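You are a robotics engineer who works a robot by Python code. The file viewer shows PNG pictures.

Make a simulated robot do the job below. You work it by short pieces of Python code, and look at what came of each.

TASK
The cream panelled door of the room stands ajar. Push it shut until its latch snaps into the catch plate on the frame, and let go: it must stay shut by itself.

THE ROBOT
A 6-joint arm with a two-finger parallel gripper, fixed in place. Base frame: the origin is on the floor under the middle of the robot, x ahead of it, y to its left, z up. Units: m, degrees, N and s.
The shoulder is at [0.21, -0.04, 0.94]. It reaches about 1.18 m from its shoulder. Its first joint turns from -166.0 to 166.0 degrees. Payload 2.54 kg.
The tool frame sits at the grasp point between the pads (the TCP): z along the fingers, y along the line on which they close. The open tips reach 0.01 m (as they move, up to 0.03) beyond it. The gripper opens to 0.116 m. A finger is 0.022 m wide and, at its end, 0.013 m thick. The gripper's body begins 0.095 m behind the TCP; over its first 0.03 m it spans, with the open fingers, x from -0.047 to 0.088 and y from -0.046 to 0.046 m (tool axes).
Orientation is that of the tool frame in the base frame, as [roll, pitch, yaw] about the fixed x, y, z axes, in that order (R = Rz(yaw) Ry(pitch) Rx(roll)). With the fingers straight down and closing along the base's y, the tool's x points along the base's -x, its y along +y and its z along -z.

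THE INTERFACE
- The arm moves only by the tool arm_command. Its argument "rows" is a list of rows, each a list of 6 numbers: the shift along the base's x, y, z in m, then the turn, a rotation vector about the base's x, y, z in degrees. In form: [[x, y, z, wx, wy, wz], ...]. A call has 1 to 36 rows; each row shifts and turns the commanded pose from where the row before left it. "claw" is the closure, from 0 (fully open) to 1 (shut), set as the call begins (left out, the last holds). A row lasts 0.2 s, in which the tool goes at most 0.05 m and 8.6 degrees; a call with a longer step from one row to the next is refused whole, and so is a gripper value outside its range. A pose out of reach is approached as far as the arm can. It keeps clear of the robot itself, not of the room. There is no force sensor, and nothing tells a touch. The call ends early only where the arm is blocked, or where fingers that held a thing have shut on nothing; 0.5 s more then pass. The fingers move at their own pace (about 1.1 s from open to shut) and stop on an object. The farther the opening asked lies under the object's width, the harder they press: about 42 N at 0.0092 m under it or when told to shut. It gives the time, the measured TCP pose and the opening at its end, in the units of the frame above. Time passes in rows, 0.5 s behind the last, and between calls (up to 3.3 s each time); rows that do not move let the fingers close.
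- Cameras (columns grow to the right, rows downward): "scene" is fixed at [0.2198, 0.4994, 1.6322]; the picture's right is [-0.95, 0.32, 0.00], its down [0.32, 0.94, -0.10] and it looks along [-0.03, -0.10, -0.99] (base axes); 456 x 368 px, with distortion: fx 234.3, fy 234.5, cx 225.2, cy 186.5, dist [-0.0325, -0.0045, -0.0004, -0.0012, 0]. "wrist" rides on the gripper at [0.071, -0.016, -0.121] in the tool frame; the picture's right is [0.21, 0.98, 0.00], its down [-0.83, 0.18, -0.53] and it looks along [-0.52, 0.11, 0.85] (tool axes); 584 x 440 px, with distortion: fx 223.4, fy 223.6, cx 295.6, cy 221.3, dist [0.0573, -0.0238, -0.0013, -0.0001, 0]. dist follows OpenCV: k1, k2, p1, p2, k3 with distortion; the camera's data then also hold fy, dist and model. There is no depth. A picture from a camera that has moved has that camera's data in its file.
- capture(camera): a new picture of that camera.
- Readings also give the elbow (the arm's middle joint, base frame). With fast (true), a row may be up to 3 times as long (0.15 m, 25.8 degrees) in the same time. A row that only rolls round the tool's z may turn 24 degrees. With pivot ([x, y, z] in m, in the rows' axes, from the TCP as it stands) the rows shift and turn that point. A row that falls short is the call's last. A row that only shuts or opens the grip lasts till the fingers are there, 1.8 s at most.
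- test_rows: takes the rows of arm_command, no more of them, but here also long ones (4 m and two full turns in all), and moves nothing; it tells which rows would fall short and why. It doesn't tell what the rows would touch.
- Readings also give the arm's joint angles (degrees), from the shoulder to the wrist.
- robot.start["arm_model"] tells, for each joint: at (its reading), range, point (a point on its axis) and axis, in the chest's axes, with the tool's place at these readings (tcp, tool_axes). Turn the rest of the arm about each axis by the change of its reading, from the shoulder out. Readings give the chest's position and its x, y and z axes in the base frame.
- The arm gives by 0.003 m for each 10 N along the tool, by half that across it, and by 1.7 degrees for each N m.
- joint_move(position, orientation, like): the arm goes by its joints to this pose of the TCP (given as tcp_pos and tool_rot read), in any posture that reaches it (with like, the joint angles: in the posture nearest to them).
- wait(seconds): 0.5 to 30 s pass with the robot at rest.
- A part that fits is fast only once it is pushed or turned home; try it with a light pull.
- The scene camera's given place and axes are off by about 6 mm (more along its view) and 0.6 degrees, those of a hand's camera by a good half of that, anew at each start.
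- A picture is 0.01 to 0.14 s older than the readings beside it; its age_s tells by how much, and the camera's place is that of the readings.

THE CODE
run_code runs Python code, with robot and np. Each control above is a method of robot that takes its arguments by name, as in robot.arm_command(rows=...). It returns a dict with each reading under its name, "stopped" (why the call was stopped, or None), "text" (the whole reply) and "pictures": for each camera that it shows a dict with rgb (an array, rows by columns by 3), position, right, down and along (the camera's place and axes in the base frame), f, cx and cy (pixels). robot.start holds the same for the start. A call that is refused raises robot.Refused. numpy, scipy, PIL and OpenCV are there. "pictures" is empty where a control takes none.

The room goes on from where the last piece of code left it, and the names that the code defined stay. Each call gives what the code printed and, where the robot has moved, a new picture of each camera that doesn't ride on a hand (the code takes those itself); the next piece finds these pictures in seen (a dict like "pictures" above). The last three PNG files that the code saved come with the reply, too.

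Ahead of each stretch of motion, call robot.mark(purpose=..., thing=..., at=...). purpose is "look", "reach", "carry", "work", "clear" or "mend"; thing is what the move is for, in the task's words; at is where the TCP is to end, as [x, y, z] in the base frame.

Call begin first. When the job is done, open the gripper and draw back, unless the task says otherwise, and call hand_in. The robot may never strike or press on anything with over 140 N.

Request:
begin()

```text
The code runs in /workdir/runs/start0.
time_s: 0.0
tcp_pos: [0.0517, 0.3875, 1.2157]
tool_rot: [-180.0, 0.0, -180.0]
opening: 0.1158
joint angles: [-110.5, -4.1, 0.0, 78.5, 0.0, 90.0, 110.5]
elbow: [0.222, -0.0691, 1.3818]
chest position: [0.2097, 0.0006, 0.9387]
chest axes: [[1.0, 0.0, -0.0004], [0.0, 1.0, -0.0006], [0.0004, 0.0006, 1.0]]
at 0 s; pictures: scene
```

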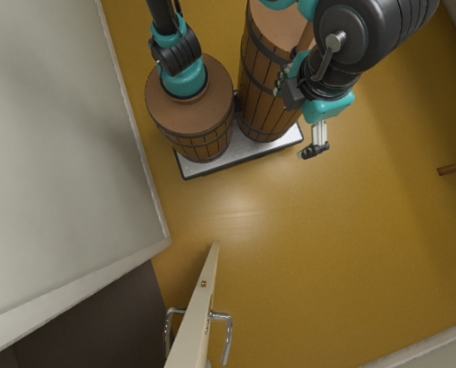

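```python
from PIL import Image
import cv2
print({k:v for k,v in robot.start.items() if k not in('pictures',)})
s=robot.capture(camera='scene'); w=robot.capture(camera='wrist')
S=s['pictures']['scene']; W=w['pictures']['wrist']
for p in (S,W): print({k:v for k,v in p.items() if k!='rgb'})
Image.fromarray(S['rgb']).resize((456*3,368*3),Image.LANCZOS).save('s.png')
Image.fromarray(W['rgb']).resize((584*2,440*2),Image.LANCZOS).save('w.png')
```

```text
{'stopped': None, 'text': 'time_s: 0.0\ntcp_pos: [0.0517, 0.3875, 1.2157]\ntool_rot: [-180.0, 0.0, -180.0]\nopening: 0.1158\njoint angles: [-110.5, -4.1, 0.0, 78.5, 0.0, 90.0, 110.5]\nelbow: [0.222, -0.0691, 1.3818]\nchest position: [0.2097, 0.0006, 0.9387]\nchest axes: [[1.0, 0.0, -0.0004], [0.0, 1.0, -0.0006], [0.0004, 0.0006, 1.0]]', 'time_s': 0.0, 'tcp_pos': [0.0517, 0.3875, 1.2157], 'tool_rot': [-180.0, 0.0, -180.0], 'opening': 0.1158, 'joint angles': [-110.5, -4.1, 0.0, 78.5, 0.0, 90.0, 110.5], 'elbow': [0.222, -0.0691, 1.3818], 'chest position': [0.2097, 0.0006, 0.9387], 'chest axes': [[1.0, 0.0, -0.0004], [0.0, 1.0, -0.0006], [0.0004, 0.0006, 1.0]], 'arm_model': {'at': [-110.47, -4.07, 0.0, 78.53, 0.0, 89.99, 110.47], 'range': [[-164.0, 164.0], [-52.0, 84.0], [0.0, 0.0], [28.0, 167.0], [-164.0, 164.0], [-115.0, 115.0], [-172.0, 172.0]], 'point': [[-0.0003, -0.0405, -0.1593], [-0.0003, -0.0406, 0.0007], [0.0029, -0.0495, 0.134], [0.0106, -0.0704, 0.4448], [-0.1248, 0.292, 0.5235], [-0.1598, 0.3857, 0.5235], [-0.1597, 0.3858, 0.4585]], 'axis': [[0.0004, 0.0006, -1.0], [0.0, 0.0, 0.0], [0.0, 0.0, 0.0], [0.0, 0.0, 0.0], [-0.3498, 0.9369, 0.0004], [-0.9368, -0.3497, -0.0005], [0.0003, 0.0007, -1.0]], 'slides': [False, False, False, False, False, False, False], 'tcp': [-0.1597, 0.3859, 0.2785], 'tool_axes': [[-1.0, -0.0001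, -0.0003], [-0.0001, 1.0, 0.0007], [0.0003, 0.0007, -1.0]]}}
{'position': array([0.2198, 0.4994, 1.6322]), 'right': array([-0.9485,  0.3167,  0.    ]), 'down': array([ 0.3151,  0.9436, -0.1013]), 'along': array([-0.0321, -0.0961, -0.9949]), 'f': 234.3, 'cx': 225.2, 'cy': 186.5, 'fy': 234.5, 'dist': array([-0.0325, -0.0045, -0.0004, -0.0012,  0.    ]), 'model': 'radial', 'age_s': 0.042}
{'position': array([-0.0197,  0.3723,  1.3374]), 'right': array([-2.145e-01,  9.767e-01, -6.000e-04]), 'down': array([0.8258, 0.1817, 0.534 ]), 'along': array([ 0.5216,  0.114 , -0.8455]), 'f': 223.4, 'cx': 295.6, 'cy': 221.3, 'fy': 223.6, 'dist': array([ 0.0573, -0.0238, -0.0013, -0.0001,  0.    ]), 'model': 'radial', 'age_s': 0.022}
at 0 s; pictures: s.png, w.png
```

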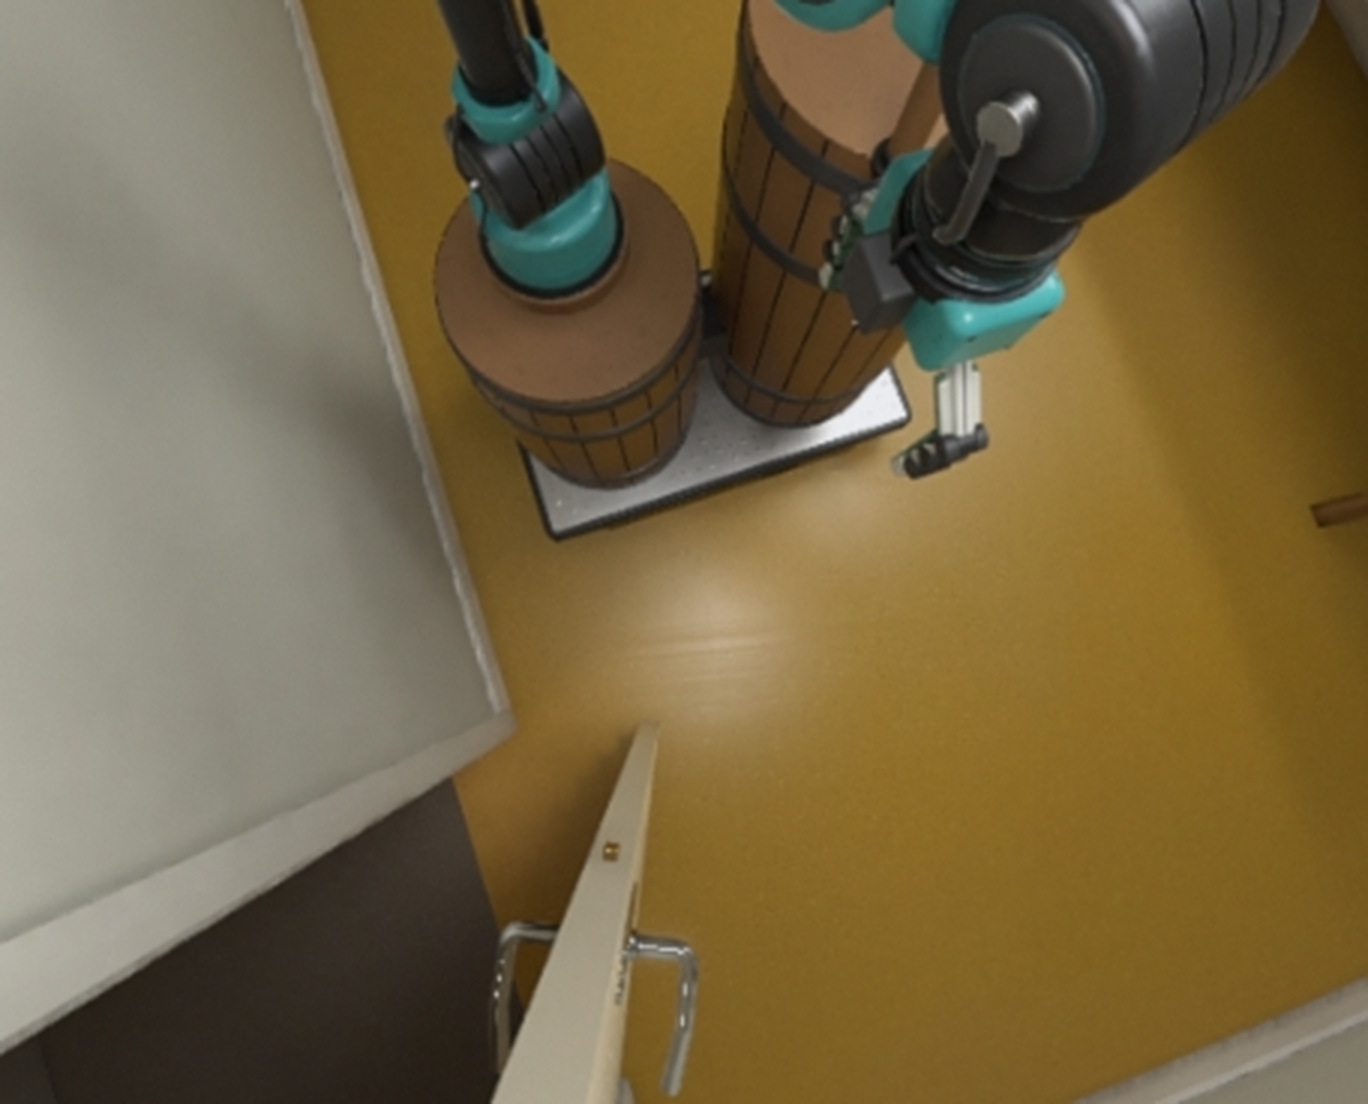

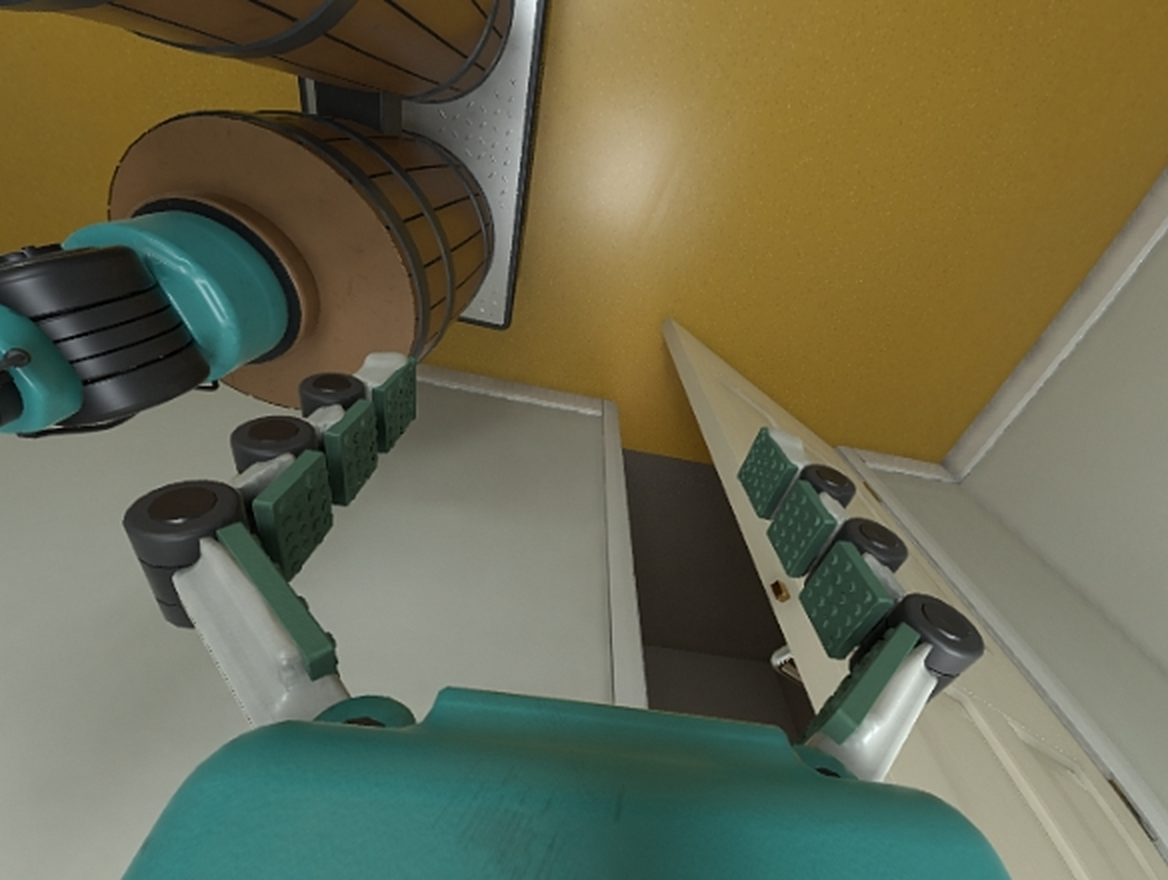

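```python
def ray(P,u,v):
    K=np.array([[P['f'],0,P['cx']],[0,P['fy'],P['cy']],[0,0,1]])
    x,y=cv2.undistortPointsIter(np.array([[[u,v]]],float),K,np.array(P['dist']),None,None,(3,100,1e-9))[0,0]
    d=x*np.array(P['right'])+y*np.array(P['down'])+np.array(P['along'])
    return np.array(P['position']),d/np.linalg.norm(d)
def onz(P,u,v,z=0):
    o,d=ray(P,u,v); return o+d*(z-o[2])/d[2]
def proj(P,X):
    X=np.atleast_2d(X)-np.array(P['position'])
    c=np.stack([X@np.array(P[k]) for k in('right','down','along')],1)
    K=np.array([[P['f'],0,P['cx']],[0,P['fy'],P['cy']],[0,0,1]])
    return cv2.projectPoints(c,np.zeros(3),np.zeros(3),K,np.array(P['dist']))[0][:,0]
def tri(rs):
    A=np.zeros((3,3));b=np.zeros(3)
    for o,d in rs:
        M=np.eye(3)-np.outer(d,d);A+=M;b+=M@o
    X=np.linalg.solve(A,b)
    return X,[np.linalg.norm(np.cross(X-o,d)) for o,d in rs]
np.set_printoptions(precision=3,suppress=True)
sp=lambda u,v:((u+.5)/3-.5,(v+.5)/3-.5)
wp=lambda u,v:((u+.5)/2-.5,(v+.5)/2-.5)
for n,p in dict(doorA=(640,724),doorB=(659,726),frame=(515,730),frame2=(512,712),thr=(455,778),thr2=(500,930),skirt=(303,0),skirt2=(440,450),rw=(1080,1100),rw2=(1367,975)).items(): print('S',n,onz(S,*sp(*p)))
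for n,p in dict(doorA=(663,327),doorB=(670,319),hinge=(838,447),frame=(617,402),thr=(624,450),thr2=(712,464),skirt=(420,366),corner=(945,463),sk2=(850,447),rw=(1167,170)).items(): print('W',n,onz(W,*wp(*p)))
print('latch',tri([ray(S,*sp(611,851)),ray(W,*wp(780,590))]))
def crop(P,box,k,name):
    im=Image.fromarray(P['rgb']).crop(box); im.resize((im.width*k,im.height*k),Image.BICUBIC).save(name)
crop(S,(140,225,260,368),8,'s.png'); crop(W,(290,140,584,440),4,'w.png')
```

```text
S doorA [0.365 0.671 0.   ]
S doorB [0.325 0.689 0.   ]
S frame [0.641 0.594 0.   ]
S frame2 [0.635 0.553 0.   ]
S thr [0.803 0.654 0.   ]
S thr2 [0.805 1.005 0.   ]
S skirt [ 0.63  -1.378  0.   ]
S skirt2 [ 0.618 -0.087  0.   ]
S rw [-0.308  1.784 -0.   ]
S rw2 [-1.058  1.778  0.   ]
W doorA [0.354 0.674 0.   ]
W doorB [0.326 0.688 0.   ]
W hinge [0.636 1.4   0.   ]
W frame [0.629 0.6   0.   ]
W thr [0.809 0.672 0.   ]
W thr2 [0.799 0.999 0.   ]
W skirt [ 0.641 -0.04   0.   ]
W corner [0.619 1.796 0.   ]
W sk2 [0.627 1.44  0.   ]
W rw [-0.295  1.792  0.   ]
latch (array([0.334, 0.663, 0.999]), [np.float64(0.001191016555262163), np.float64(0.0011910165552621813)])
at 0 s; pictures: s.png, w.png
```

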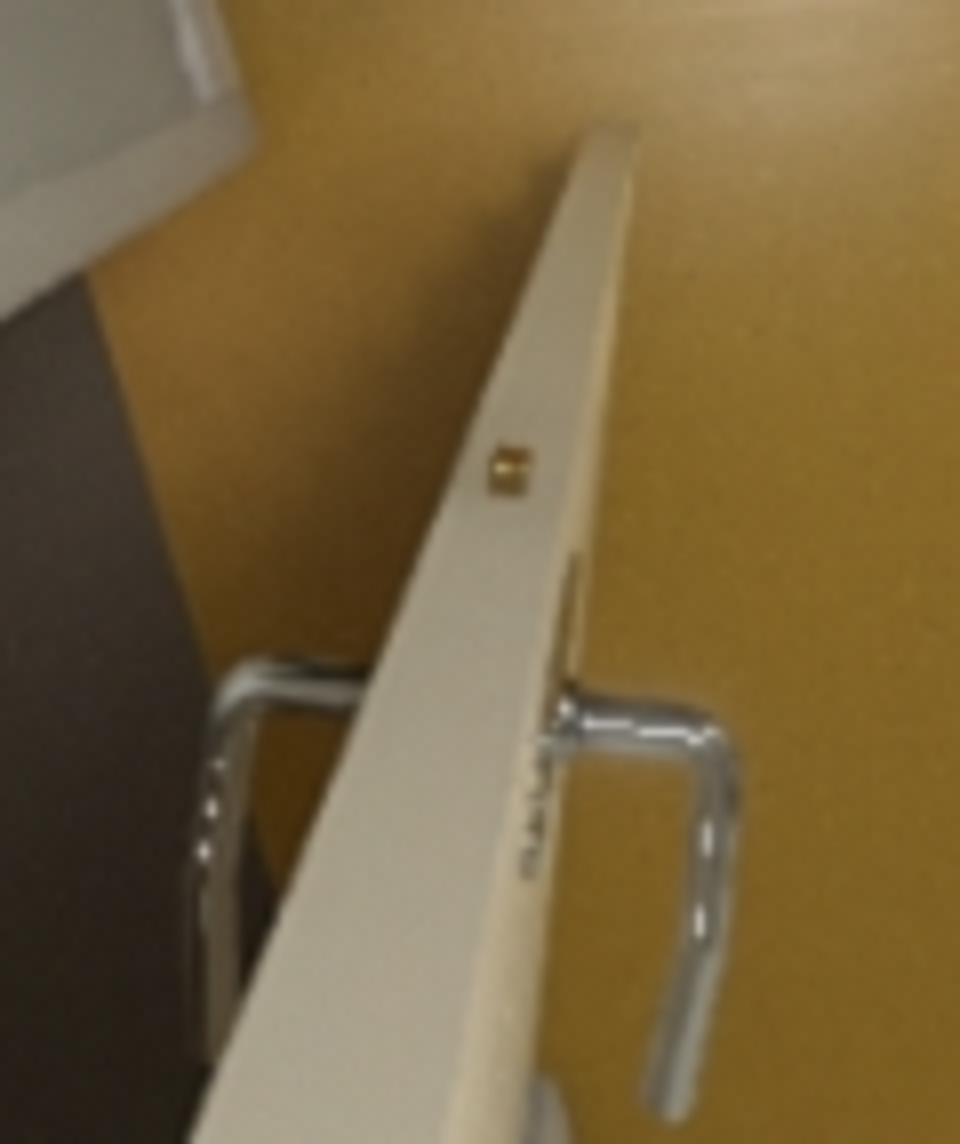

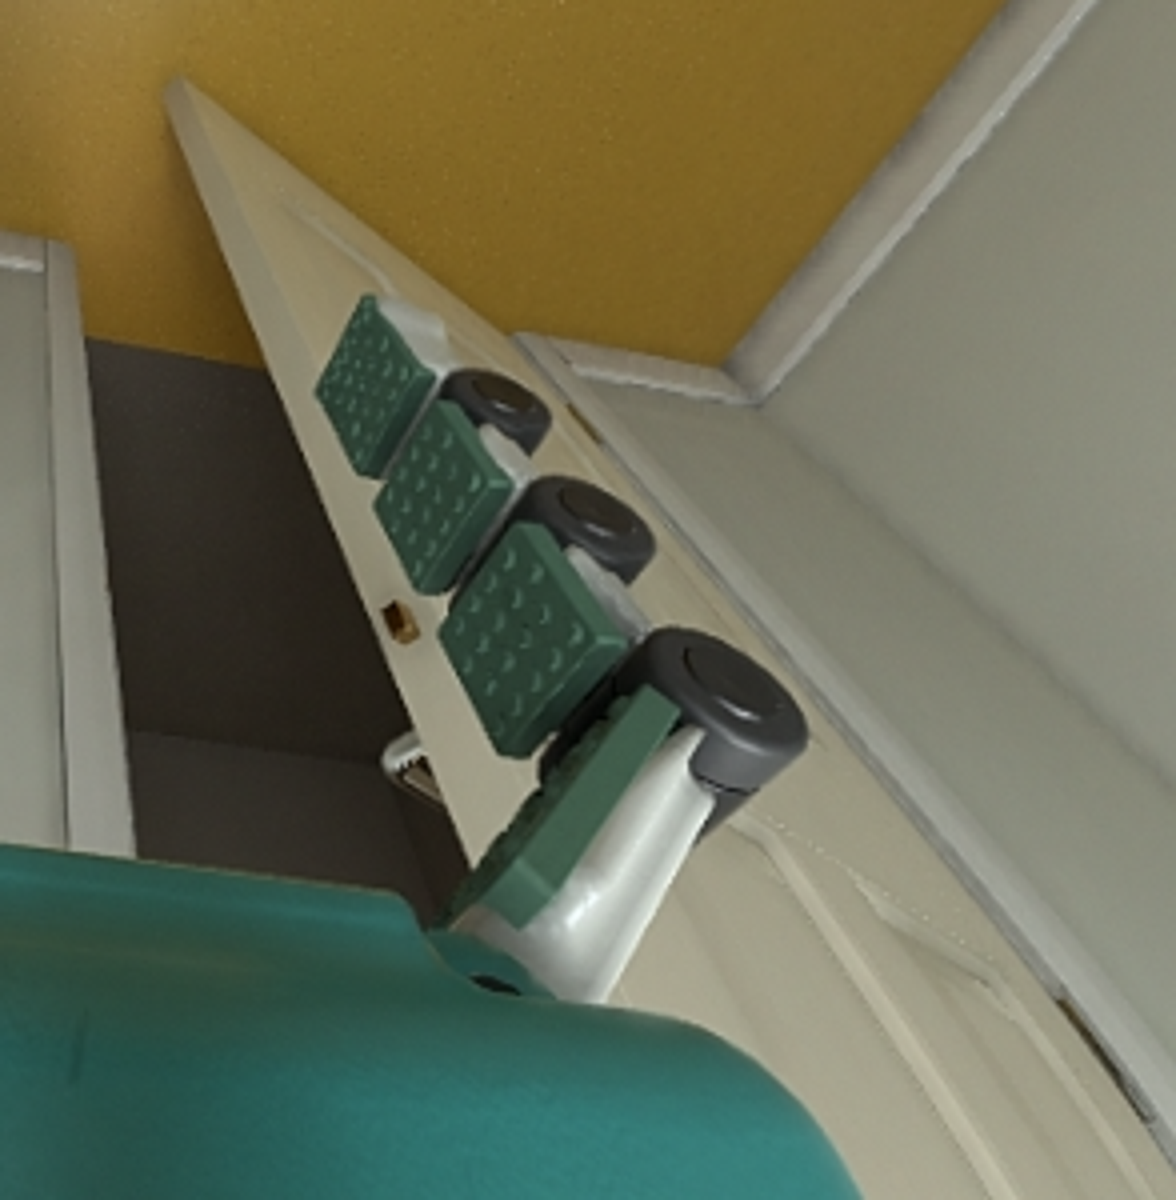

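```python
print('far handle elbow',tri([ray(S,169.5,310.2),ray(W,387.5,328.5)]))
print('hinge foot in scene',proj(S,[0.635,1.41,0]))
for z in (1.05,1.1): print(z,'near handle base',onz(S,210.5,314.5,z),'elbow',onz(S,229,318,z),'tip',onz(S,223,364,z))
# door's vertical edges in the scene picture: intersect with those in the wrist picture
def vline(P,pts):
    o=np.array(P['position'])[:2]; ds=[ray(P,*p)[1][:2] for p in pts]; ds=[d/np.linalg.norm(d) for d in ds]
    print('   az',[round(np.degrees(np.arctan2(d[1],d[0])),2) for d in ds]); d=np.mean(ds,0); return o,d/np.linalg.norm(d)
def x2(a,b):
    t=np.linalg.solve(np.stack([a[1],-b[1]],1),b[0]-a[0]); return a[0]+t[0]*a[1]
sc=lambda u,v:(140+(u+.5)/8-.5,225+(v+.5)/8-.5); wc=lambda u,v:(290+(u+.5)/4-.5,140+(v+.5)/4-.5)
a=vline(S,[sc(190,1140),sc(368,680),sc(465,440)]); b=vline(W,[wc(470,860),wc(360,600),wc(270,372)])
print('far corner',x2(a,b))
vline(S,[sc(445,1140),sc(520,760),sc(570,470)])
print('hinges'); vline(W,[wc(585,420),wc(1100,1055)])
H=np.array([0.635,1.40]); E=np.array([0.321,0.684]); u=(H-E)/np.linalg.norm(H-E)
ss,zz=np.meshgrid(np.arange(-0.05,0.9,0.002),np.arange(1.6,0,-0.002))
X=np.stack([E[0]+u[0]*ss,E[1]+u[1]*ss,zz],-1).reshape(-1,3)
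m=proj(W,X).reshape(*ss.shape,2).astype(np.float32)
Image.fromarray(cv2.remap(W['rgb'],m[...,0],m[...,1],cv2.INTER_CUBIC)).save('rect.png')
from scipy.spatial.transform import Rotation as Rot
p0=np.array(robot.start['tcp_pos']); p1=np.array([0.26,0.745,1.23]); c=np.array([0.10,0.72,1.23])
N=16; t=np.linspace(0,1,N+1); 
vel=np.minimum(1,np.minimum(np.arange(1,N+1)/3,np.arange(N,0,-1)/3)); e=np.r_[0,np.cumsum(vel)]/vel.sum()
pts=((1-e)**2)[:,None]*p0+(2*e*(1-e))[:,None]*c+(e**2)[:,None]*p1
rows=np.c_[np.diff(pts,axis=0),np.diff(e)[:,None]*np.array([0,-90,0])]
print(rows, np.linalg.norm(rows[:,:3],axis=1).max())
print(robot.test_rows(rows=rows.tolist())['text'])
print(robot.test_rows(rows=rows.tolist()+[[0.38,-0.07,0,0,0,0]])['text'])
```

```text
far handle elbow (array([0.434, 0.697, 1.011]), [np.float64(0.0019279117166546868), np.float64(0.0019279117166545673)])
hinge foot in scene [[209.155 360.64 ]]
1.05 near handle base [0.331 0.724 1.05 ] elbow [0.292 0.745 1.05 ] tip [0.339 0.842 1.05 ]
1.1 near handle base [0.322 0.704 1.1  ] elbow [0.286 0.724 1.1  ] tip [0.329 0.812 1.1  ]
   az [np.float64(50.01), np.float64(49.73), np.float64(49.81)]
   az [np.float64(37.77), np.float64(37.58), np.float64(37.78)]
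far corner [0.361 0.666]
   az [np.float64(60.73), np.float64(60.85), np.float64(60.37)]
hinges
   az [np.float64(57.16), np.float64(56.72)]
[[ 0.002  0.016  0.001  0.    -2.143  0.   ]
 [ 0.005  0.03   0.001  0.    -4.286  0.   ]
 [ 0.009  0.043  0.002  0.    -6.429  0.   ]
 [ 0.01   0.04   0.002  0.    -6.429  0.   ]
 [ 0.011  0.037  0.002  0.    -6.429  0.   ]
 [ 0.012  0.033  0.001  0.    -6.429  0.   ]
 [ 0.013  0.03   0.001  0.    -6.429  0.   ]
 [ 0.014  0.027  0.001  0.    -6.429  0.   ]
 [ 0.015  0.024  0.001  0.    -6.429  0.   ]
 [ 0.017  0.021  0.001  0.    -6.429  0.   ]
 [ 0.018  0.018  0.001  0.    -6.429  0.   ]
 [ 0.019  0.015  0.001  0.    -6.429  0.   ]
 [ 0.02   0.011  0.     0.    -6.429  0.   ]
 [ 0.021  0.008  0.     0.    -6.429  0.   ]
 [ 0.015  0.004  0.     0.    -4.286  0.   ]
 [ 0.008  0.001  0.     0.    -2.143  0.   ]] 0.043688969078093755
every row is in reach
every row is in reach
at 0 s; pictures: scene, rect.png
```

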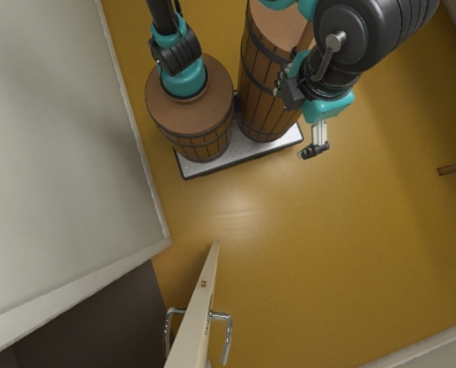

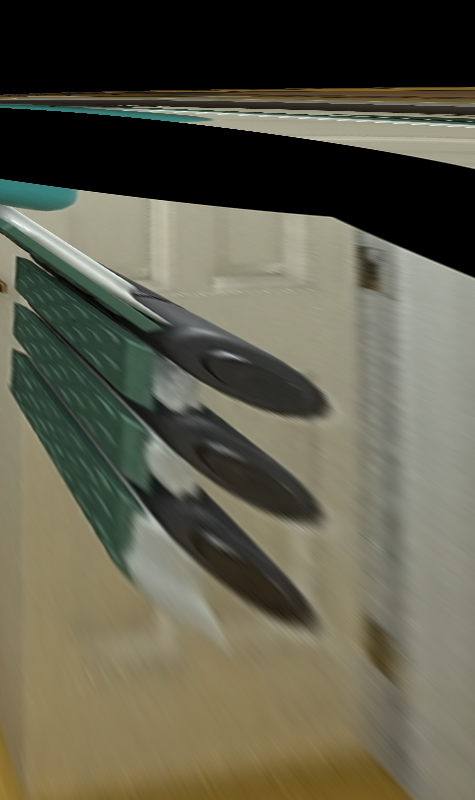

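```python
p1=np.array([0.27,0.742,1.21]); c=np.array([0.10,0.73,1.21])
pts=((1-e)**2)[:,None]*p0+(2*e*(1-e))[:,None]*c+(e**2)[:,None]*p1
rows=np.c_[np.diff(pts,axis=0),np.diff(e)[:,None]*np.array([0,-90,0])]
robot.mark(purpose='reach',thing='cream panelled door',at=p1.tolist())
r=robot.arm_command(rows=rows.tolist(),claw=1.0); print(r['text'])
cmd=p1.copy()
def look():
    S=robot.capture(camera='scene')['pictures']['scene']; W=robot.capture(camera='wrist')['pictures']['wrist']
    Image.fromarray(S['rgb']).resize((456*3,368*3),Image.LANCZOS).save('s.png')
    Image.fromarray(W['rgb']).resize((584*2,440*2),Image.LANCZOS).save('w.png')
    return S,W
S1,W1=look()
```

```text
time_s: 4.5
tcp_pos: [0.2693, 0.7424, 1.2113]
tool_rot: [57.3, 89.9, 57.3]
opening: 0.0
joint angles: [-103.5, 44.0, 0.0, 96.9, -90.1, 103.5, 90.2]
elbow: [0.1376, 0.2628, 1.2586]
joints allow a turn about the tool's z of: [80.0, -260.0]
chest position: [0.2095, 0.0017, 0.9406]
chest axes: [[1.0, 0.0, -0.0003], [0.0, 1.0, -0.002], [0.0003, 0.002, 1.0]]
at 4 s; pictures: scene, s.png, w.png
```

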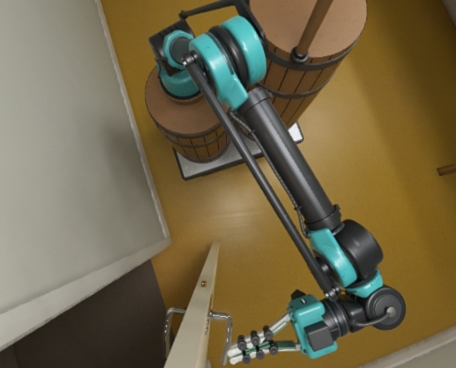

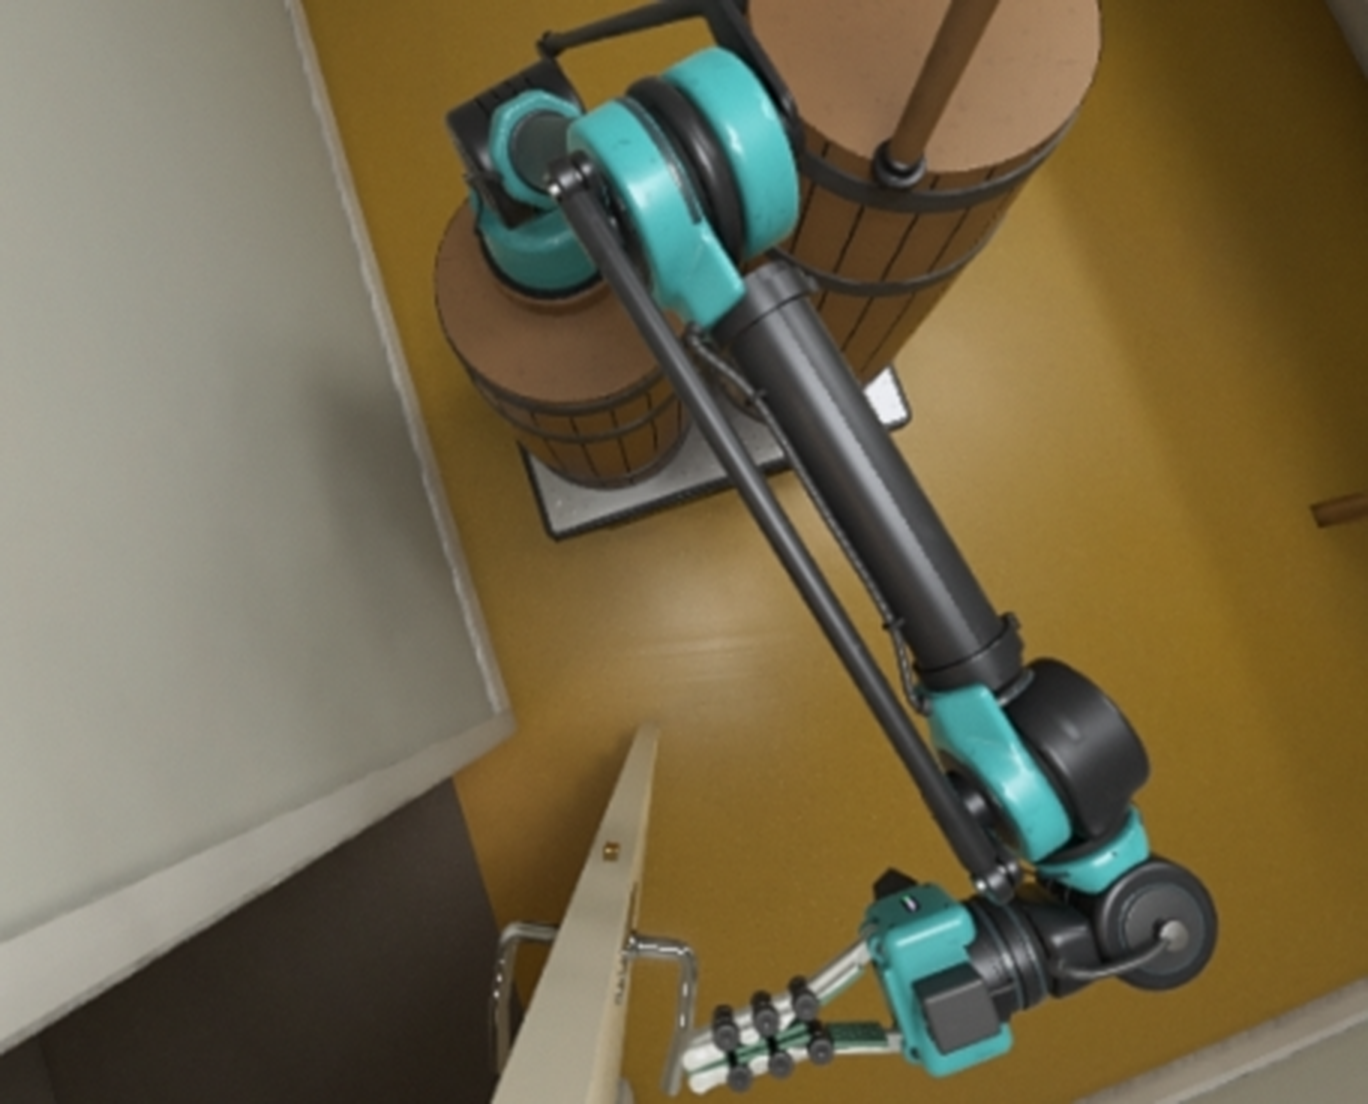

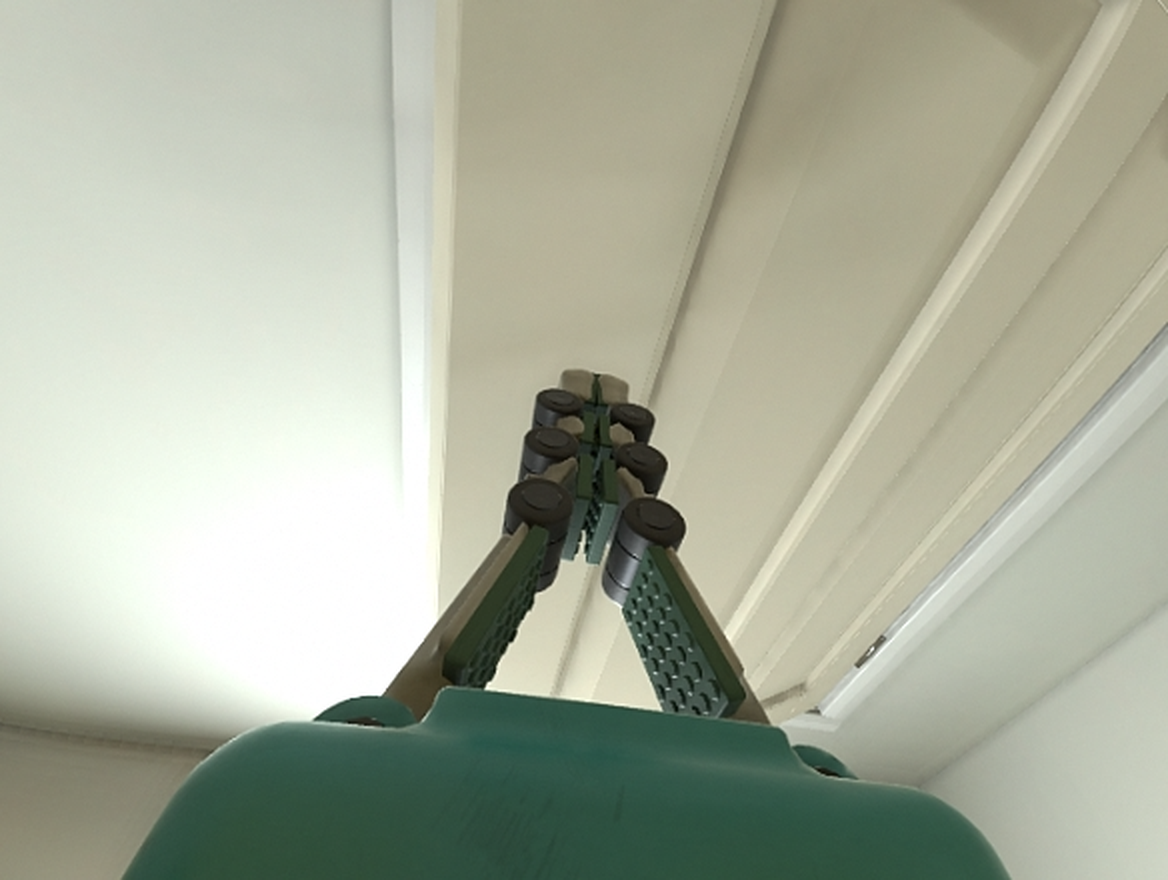

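```python
print('tip',onz(S1,*sp(686,1070),1.211), tri([ray(S1,*sp(686,1070)),ray(W1,*wp(597,374))]))
o,d=ray(W1,*wp(597,373)); print('tip W',o+d*(1.2013-o[2])/d[2])
near=vline(W1,[wp(461,5),wp(451,300),wp(441,590)]); nearS=vline(S,[sc(445,1140),sc(520,760),sc(570,470)])
print('near corner',x2(near,nearS))
far=vline(W1,[wp(437,5),wp(432,300)]); print('far',x2(far,a))
hg=vline(W1,[wp(870,652)]); hg0=vline(W,[wc(585,420),wc(1100,1055)]); print('hinge',x2(hg,hg0), 'on x=.64',x2(hg,(np.array([.64,0]),np.array([0,1.]))),x2(hg0,(np.array([.64,0]),np.array([0,1.]))))
st=vline(W1,[wp(762,5),wp(700,215),wp(647,385)]); q=x2(st,(E,u)); print('stile end',q,np.linalg.norm(q-E))
fr=vline(W1,[wp(392,5),wp(397,240),wp(402,450)]); fr0=vline(W,[wc(47,280),wc(57,600),wc(67,840)]); frS=vline(S,[sp(0,940),sp(250,827),sp(480,718)])
print('casing outer',x2(fr,fr0),x2(fr,frS))
fi=vline(W,[wc(80,280),wc(108,600),wc(136,850)]); fiS=vline(S,[sp(0,1055),sp(250,902),sp(450,777)]); print('casing inner',x2(fi,fiS))
```

```text
tip [0.294 0.738 1.211] (array([0.295, 0.742, 1.203]), [np.float64(3.511227729069143e-05), np.float64(3.511227729079213e-05)])
tip W [0.292 0.742 1.201]
   az [np.float64(-13.84), np.float64(-13.78), np.float64(-13.07)]
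   az [np.float64(60.73), np.float64(60.85), np.float64(60.37)]
near corner [0.324 0.685]
   az [np.float64(-15.85), np.float64(-15.93)]
far [0.361 0.667]
   az [np.float64(52.72)]
   az [np.float64(57.16), np.float64(56.72)]
hinge [0.586 1.303] on x=.64 [0.64  1.374] [0.64  1.386]
   az [np.float64(12.65), np.float64(12.94), np.float64(12.93)]
stile end [0.361 0.776] 0.10030589204456711
   az [np.float64(-19.5), np.float64(-19.58), np.float64(-19.5)]
   az [np.float64(15.34), np.float64(15.02), np.float64(15.06)]
   az [np.float64(6.18), np.float64(6.13), np.float64(5.09)]
casing outer [0.643 0.552] [0.663 0.544]
   az [np.float64(19.62), np.float64(19.11), np.float64(19.26)]
   az [np.float64(13.73), np.float64(13.89), np.float64(14.08)]
casing inner [0.637 0.603]
at 4 s; pictures: none, as the robot has not moved
```

```python
H=np.array([0.637,1.375]); R=0.70; TIP=0.025
def path(x):
    xt=x+TIP
    y=H[1]-np.sqrt(R*R-(H[0]-max(xt,0.345))**2)
    if xt<0.345: y=np.interp(xt,[0.295,0.345],[0.742,y])
    return np.array([x,y,1.21])
dx=np.array([.012,.014,.012,.010,.010,.013,.017,.02,.022,.022,.022,.022,.022,.022,.02,.018,.016,.013,.010,.008,.005])
xs=0.27+np.cumsum(dx); print(xs[-1])
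pts=np.array([cmd]+[path(x) for x in xs]); rows=np.c_[np.diff(pts,axis=0),np.zeros((len(xs),3))]
robot.mark(purpose='work',thing='cream panelled door',at=pts[-1].tolist())
r=robot.arm_command(rows=rows.tolist()); cmd=pts[-1]; print(cmd); print(r['text'])
S2,W2=look()
```

```text
0.6000000000000001
[0.6   0.675 1.21 ]
time_s: 9.0
tcp_pos: [0.6001, 0.675, 1.212]
tool_rot: [65.0, 89.9, 64.8]
opening: 0.0
joint angles: [-78.6, 33.4, 0.0, 104.4, -90.1, 78.7, 90.2]
elbow: [0.2585, 0.1973, 1.3128]
joints allow a turn about the tool's z of: [80.0, -260.0]
chest position: [0.2098, 0.0015, 0.9406]
chest axes: [[1.0, 0.0, -0.0006], [0.0, 1.0, -0.0018], [0.0006, 0.0018, 1.0]]
at 9 s; pictures: scene, s.png, w.png
```

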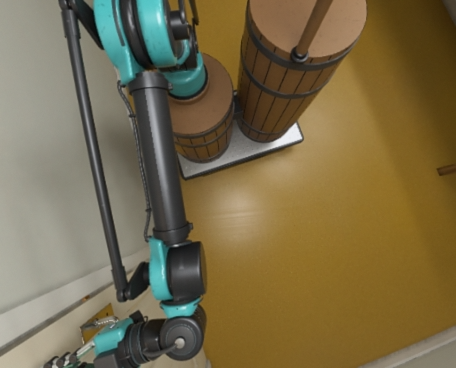

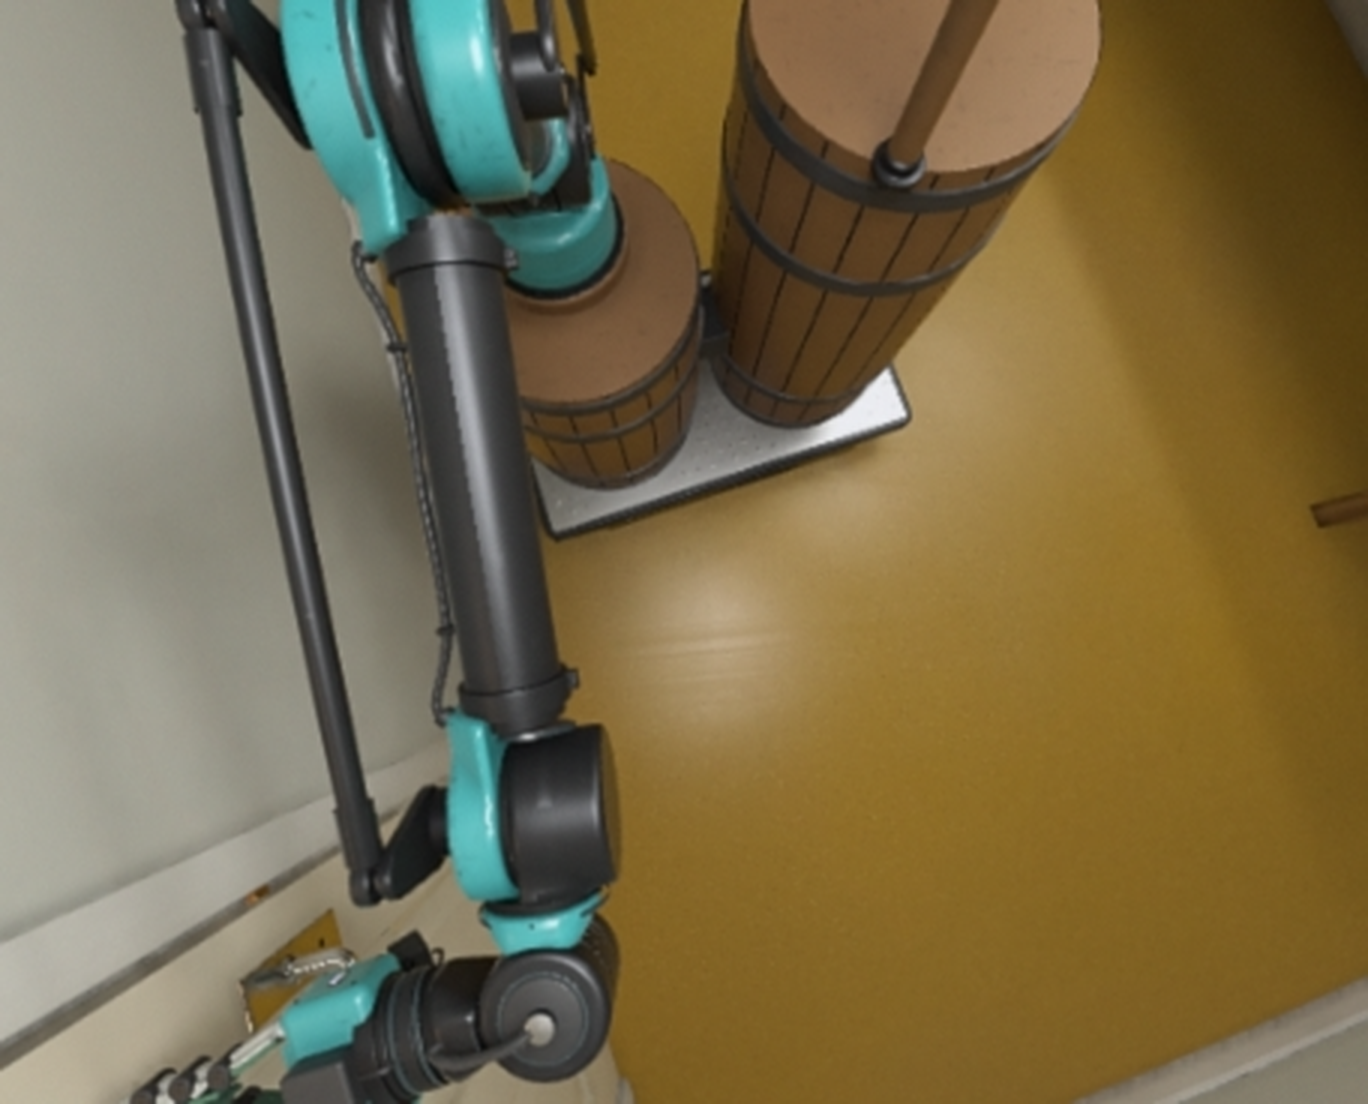

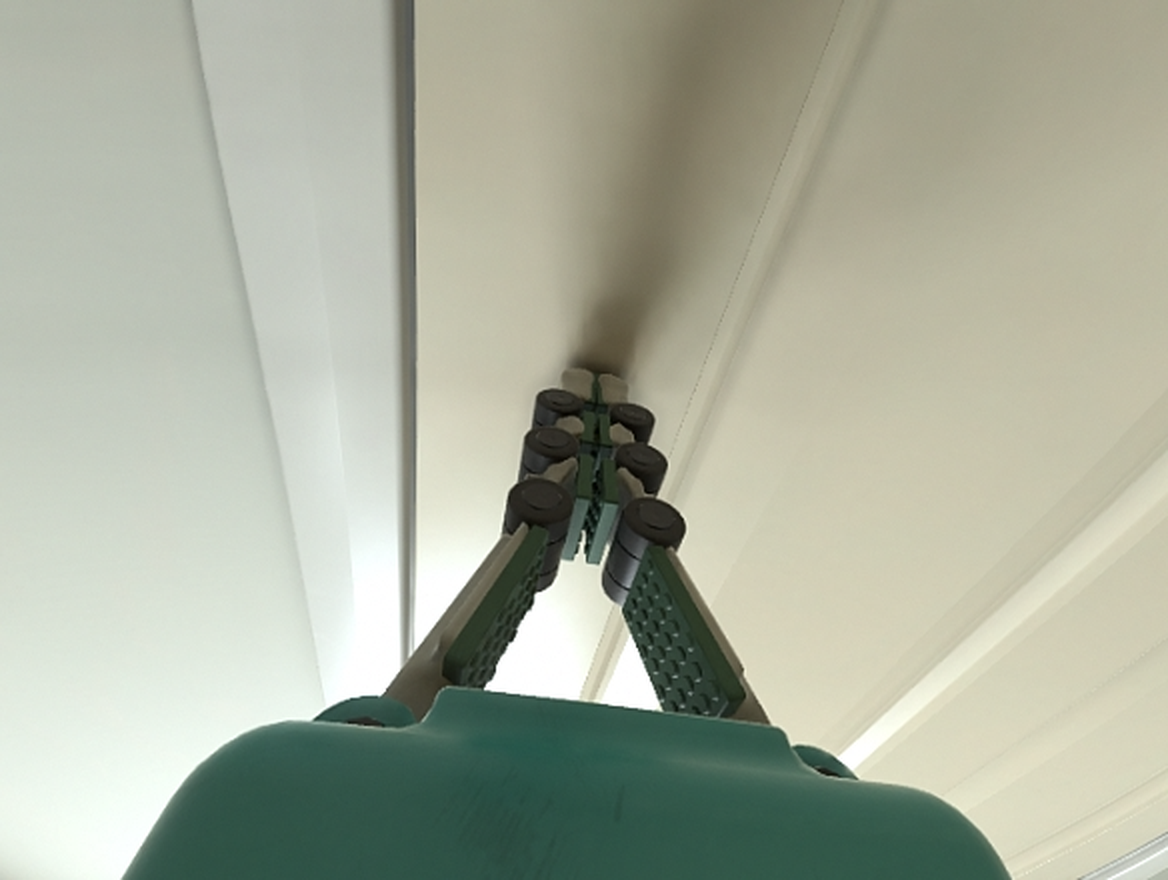

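```python
fr2=vline(W2,[wp(192,5),wp(246,310),wp(320,690)])
print('casing outer',x2(fr2,fr),x2(fr2,fr0))
ed2=vline(W2,[wp(415,5),wp(416,300),wp(414,640)]); edS=vline(S2,[sp(0,1070),sp(170,965),sp(335,858)])
print('door edge',x2(ed2,edS))
ci2=vline(W2,[wp(394,5),wp(399,300),wp(403,640)]); print('casing inner',x2(ci2,fi), x2(ci2,vline(S2,[sp(0,1044),sp(170,945),sp(335,850)])))
crop(S2,(0,260,140,368),8,'s.png')
```

```text
az [np.float64(-33.8), np.float64(-34.04), np.float64(-33.62)]
casing outer [0.638 0.553] [0.641 0.551]
   az [np.float64(-17.66), np.float64(-17.68), np.float64(-17.41)]
   az [np.float64(14.64), np.float64(14.92), np.float64(15.01)]
door edge [0.637 0.61 ]
   az [np.float64(-19.35), np.float64(-19.52), np.float64(-19.38)]
   az [np.float64(13.06), np.float64(13.31), np.float64(14.06)]
casing inner [0.639 0.603] [0.645 0.601]
at 9 s; pictures: s.png
```

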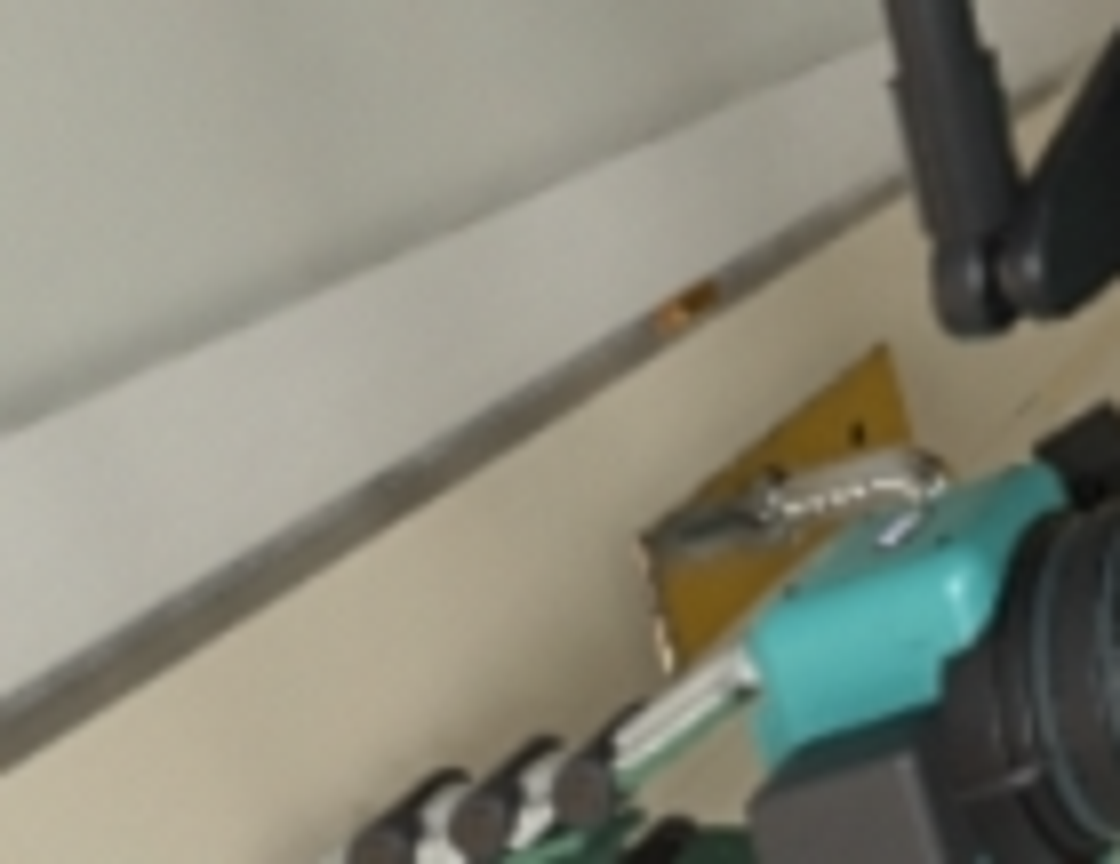

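```python
def press(steps):
    global cmd
    cmd=cmd+np.array([sum(steps),0,0])
    robot.mark(purpose='work',thing='cream panelled door',at=cmd.tolist())
    r=robot.arm_command(rows=[[d,0,0,0,0,0] for d in steps]); print(cmd,'lag',cmd-np.array(r['tcp_pos'])); print(r['text']); return r
r=press([.004]*5+[.003]*2)
S3,W3=look(); crop(S3,(0,260,140,368),8,'s.png')
```

```text
[0.626 0.675 1.21 ] lag [ 0.015 -0.    -0.001]
time_s: 10.6
tcp_pos: [0.6113, 0.6752, 1.2113]
tool_rot: [107.9, 89.9, 107.6]
opening: 0.0
joint angles: [-77.5, 33.9, 0.0, 104.1, -89.9, 77.9, 90.2]
elbow: [0.2671, 0.2016, 1.3085]
joints allow a turn about the tool's z of: [80.0, -260.0]
chest position: [0.2097, 0.0017, 0.9396]
chest axes: [[1.0, 0.0002, 0.0006], [-0.0002, 1.0, -0.0014], [-0.0006, 0.0014, 1.0]]
at 11 s; pictures: scene, w.png, s.png
```

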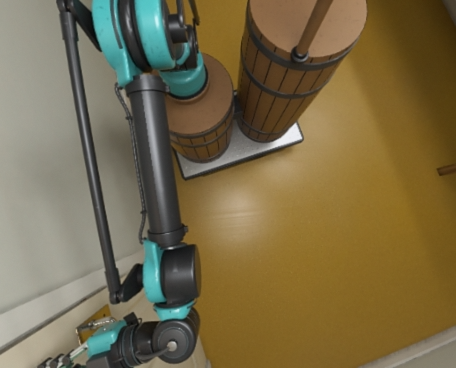

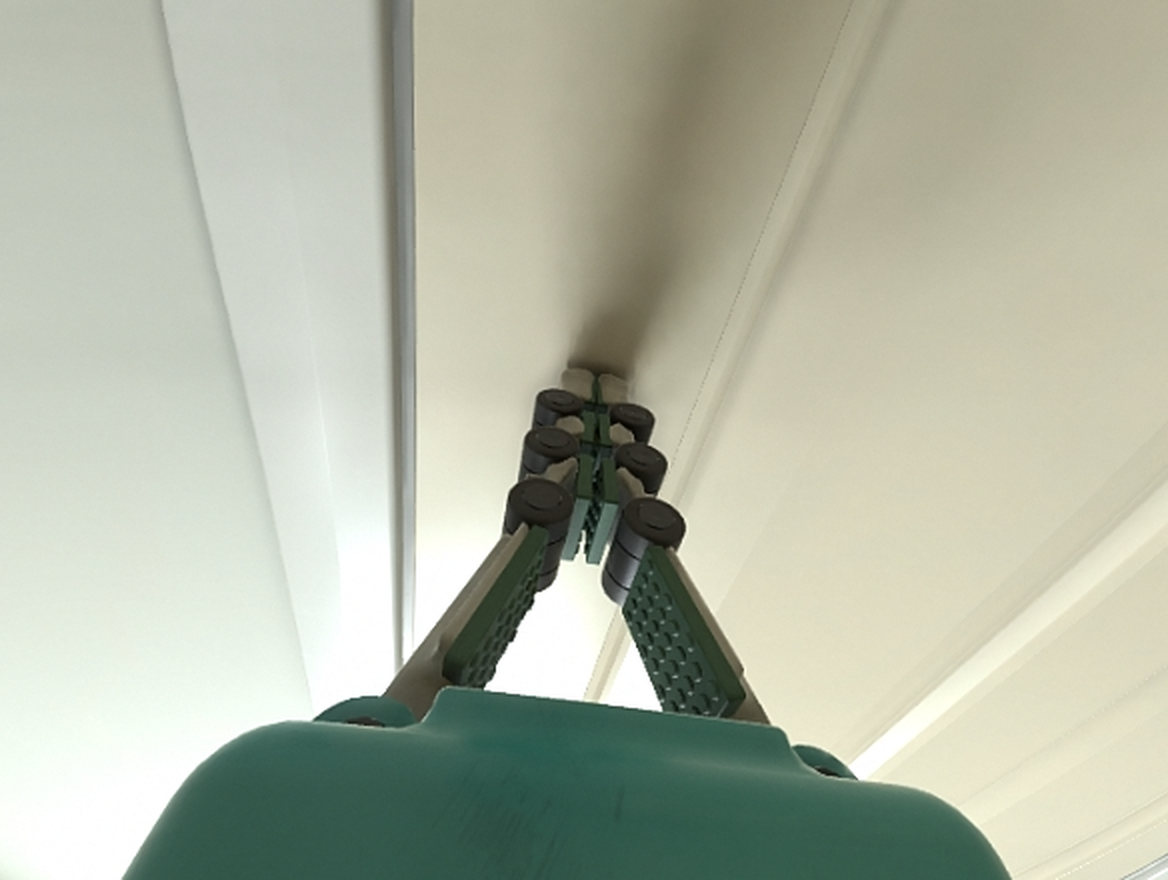

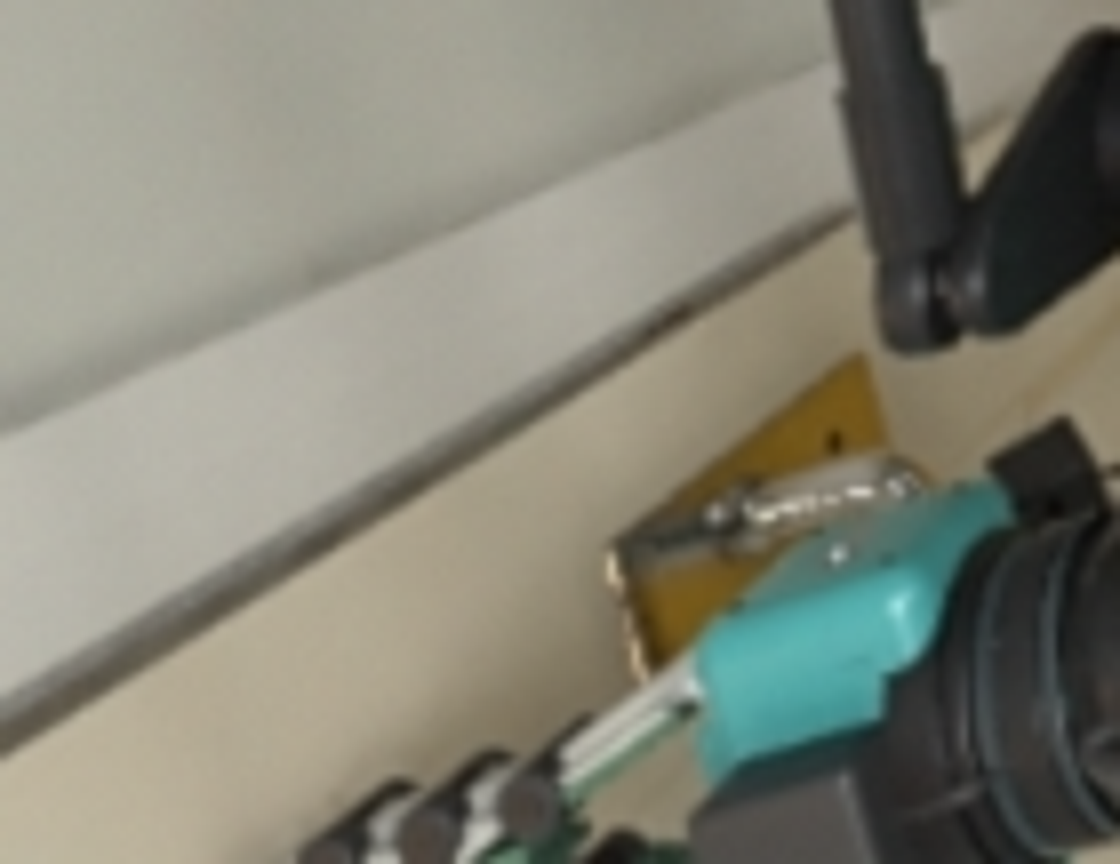

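```python
def avg(cam,n=6):
    Ps=[robot.capture(camera=cam)['pictures'][cam] for _ in range(n)]
    P=dict(Ps[0]); P['rgb']=np.mean([p['rgb'] for p in Ps],0).round().astype(np.uint8); return P
S3=avg('scene'); W3=avg('wrist')
def rectx(P,x,ys,zs):
    Y,Z=np.meshgrid(ys,zs); m=proj(P,np.stack([np.full_like(Y,x),Y,Z],-1).reshape(-1,3)).reshape(*Y.shape,2).astype(np.float32)
    return cv2.remap(P['rgb'],m[...,0],m[...,1],cv2.INTER_CUBIC)
ys=np.arange(0.53,0.76,0.00025); zs=np.arange(1.22,1.13,-0.00025)
Image.fromarray(np.vstack([rectx(W2,0.638,ys,zs),rectx(W3,0.638,ys,zs)])).save('w.png')
im=np.hstack([S2['rgb'][280:330,65:120],S3['rgb'][280:330,65:120]]); Image.fromarray(im).resize((im.shape[1]*12,im.shape[0]*12),Image.BICUBIC).save('s.png')
print(W2['position'],W3['position'])
```

```text
[0.479 0.66  1.142] [0.491 0.66  1.141]
at 11 s; pictures: w.png, s.png
```

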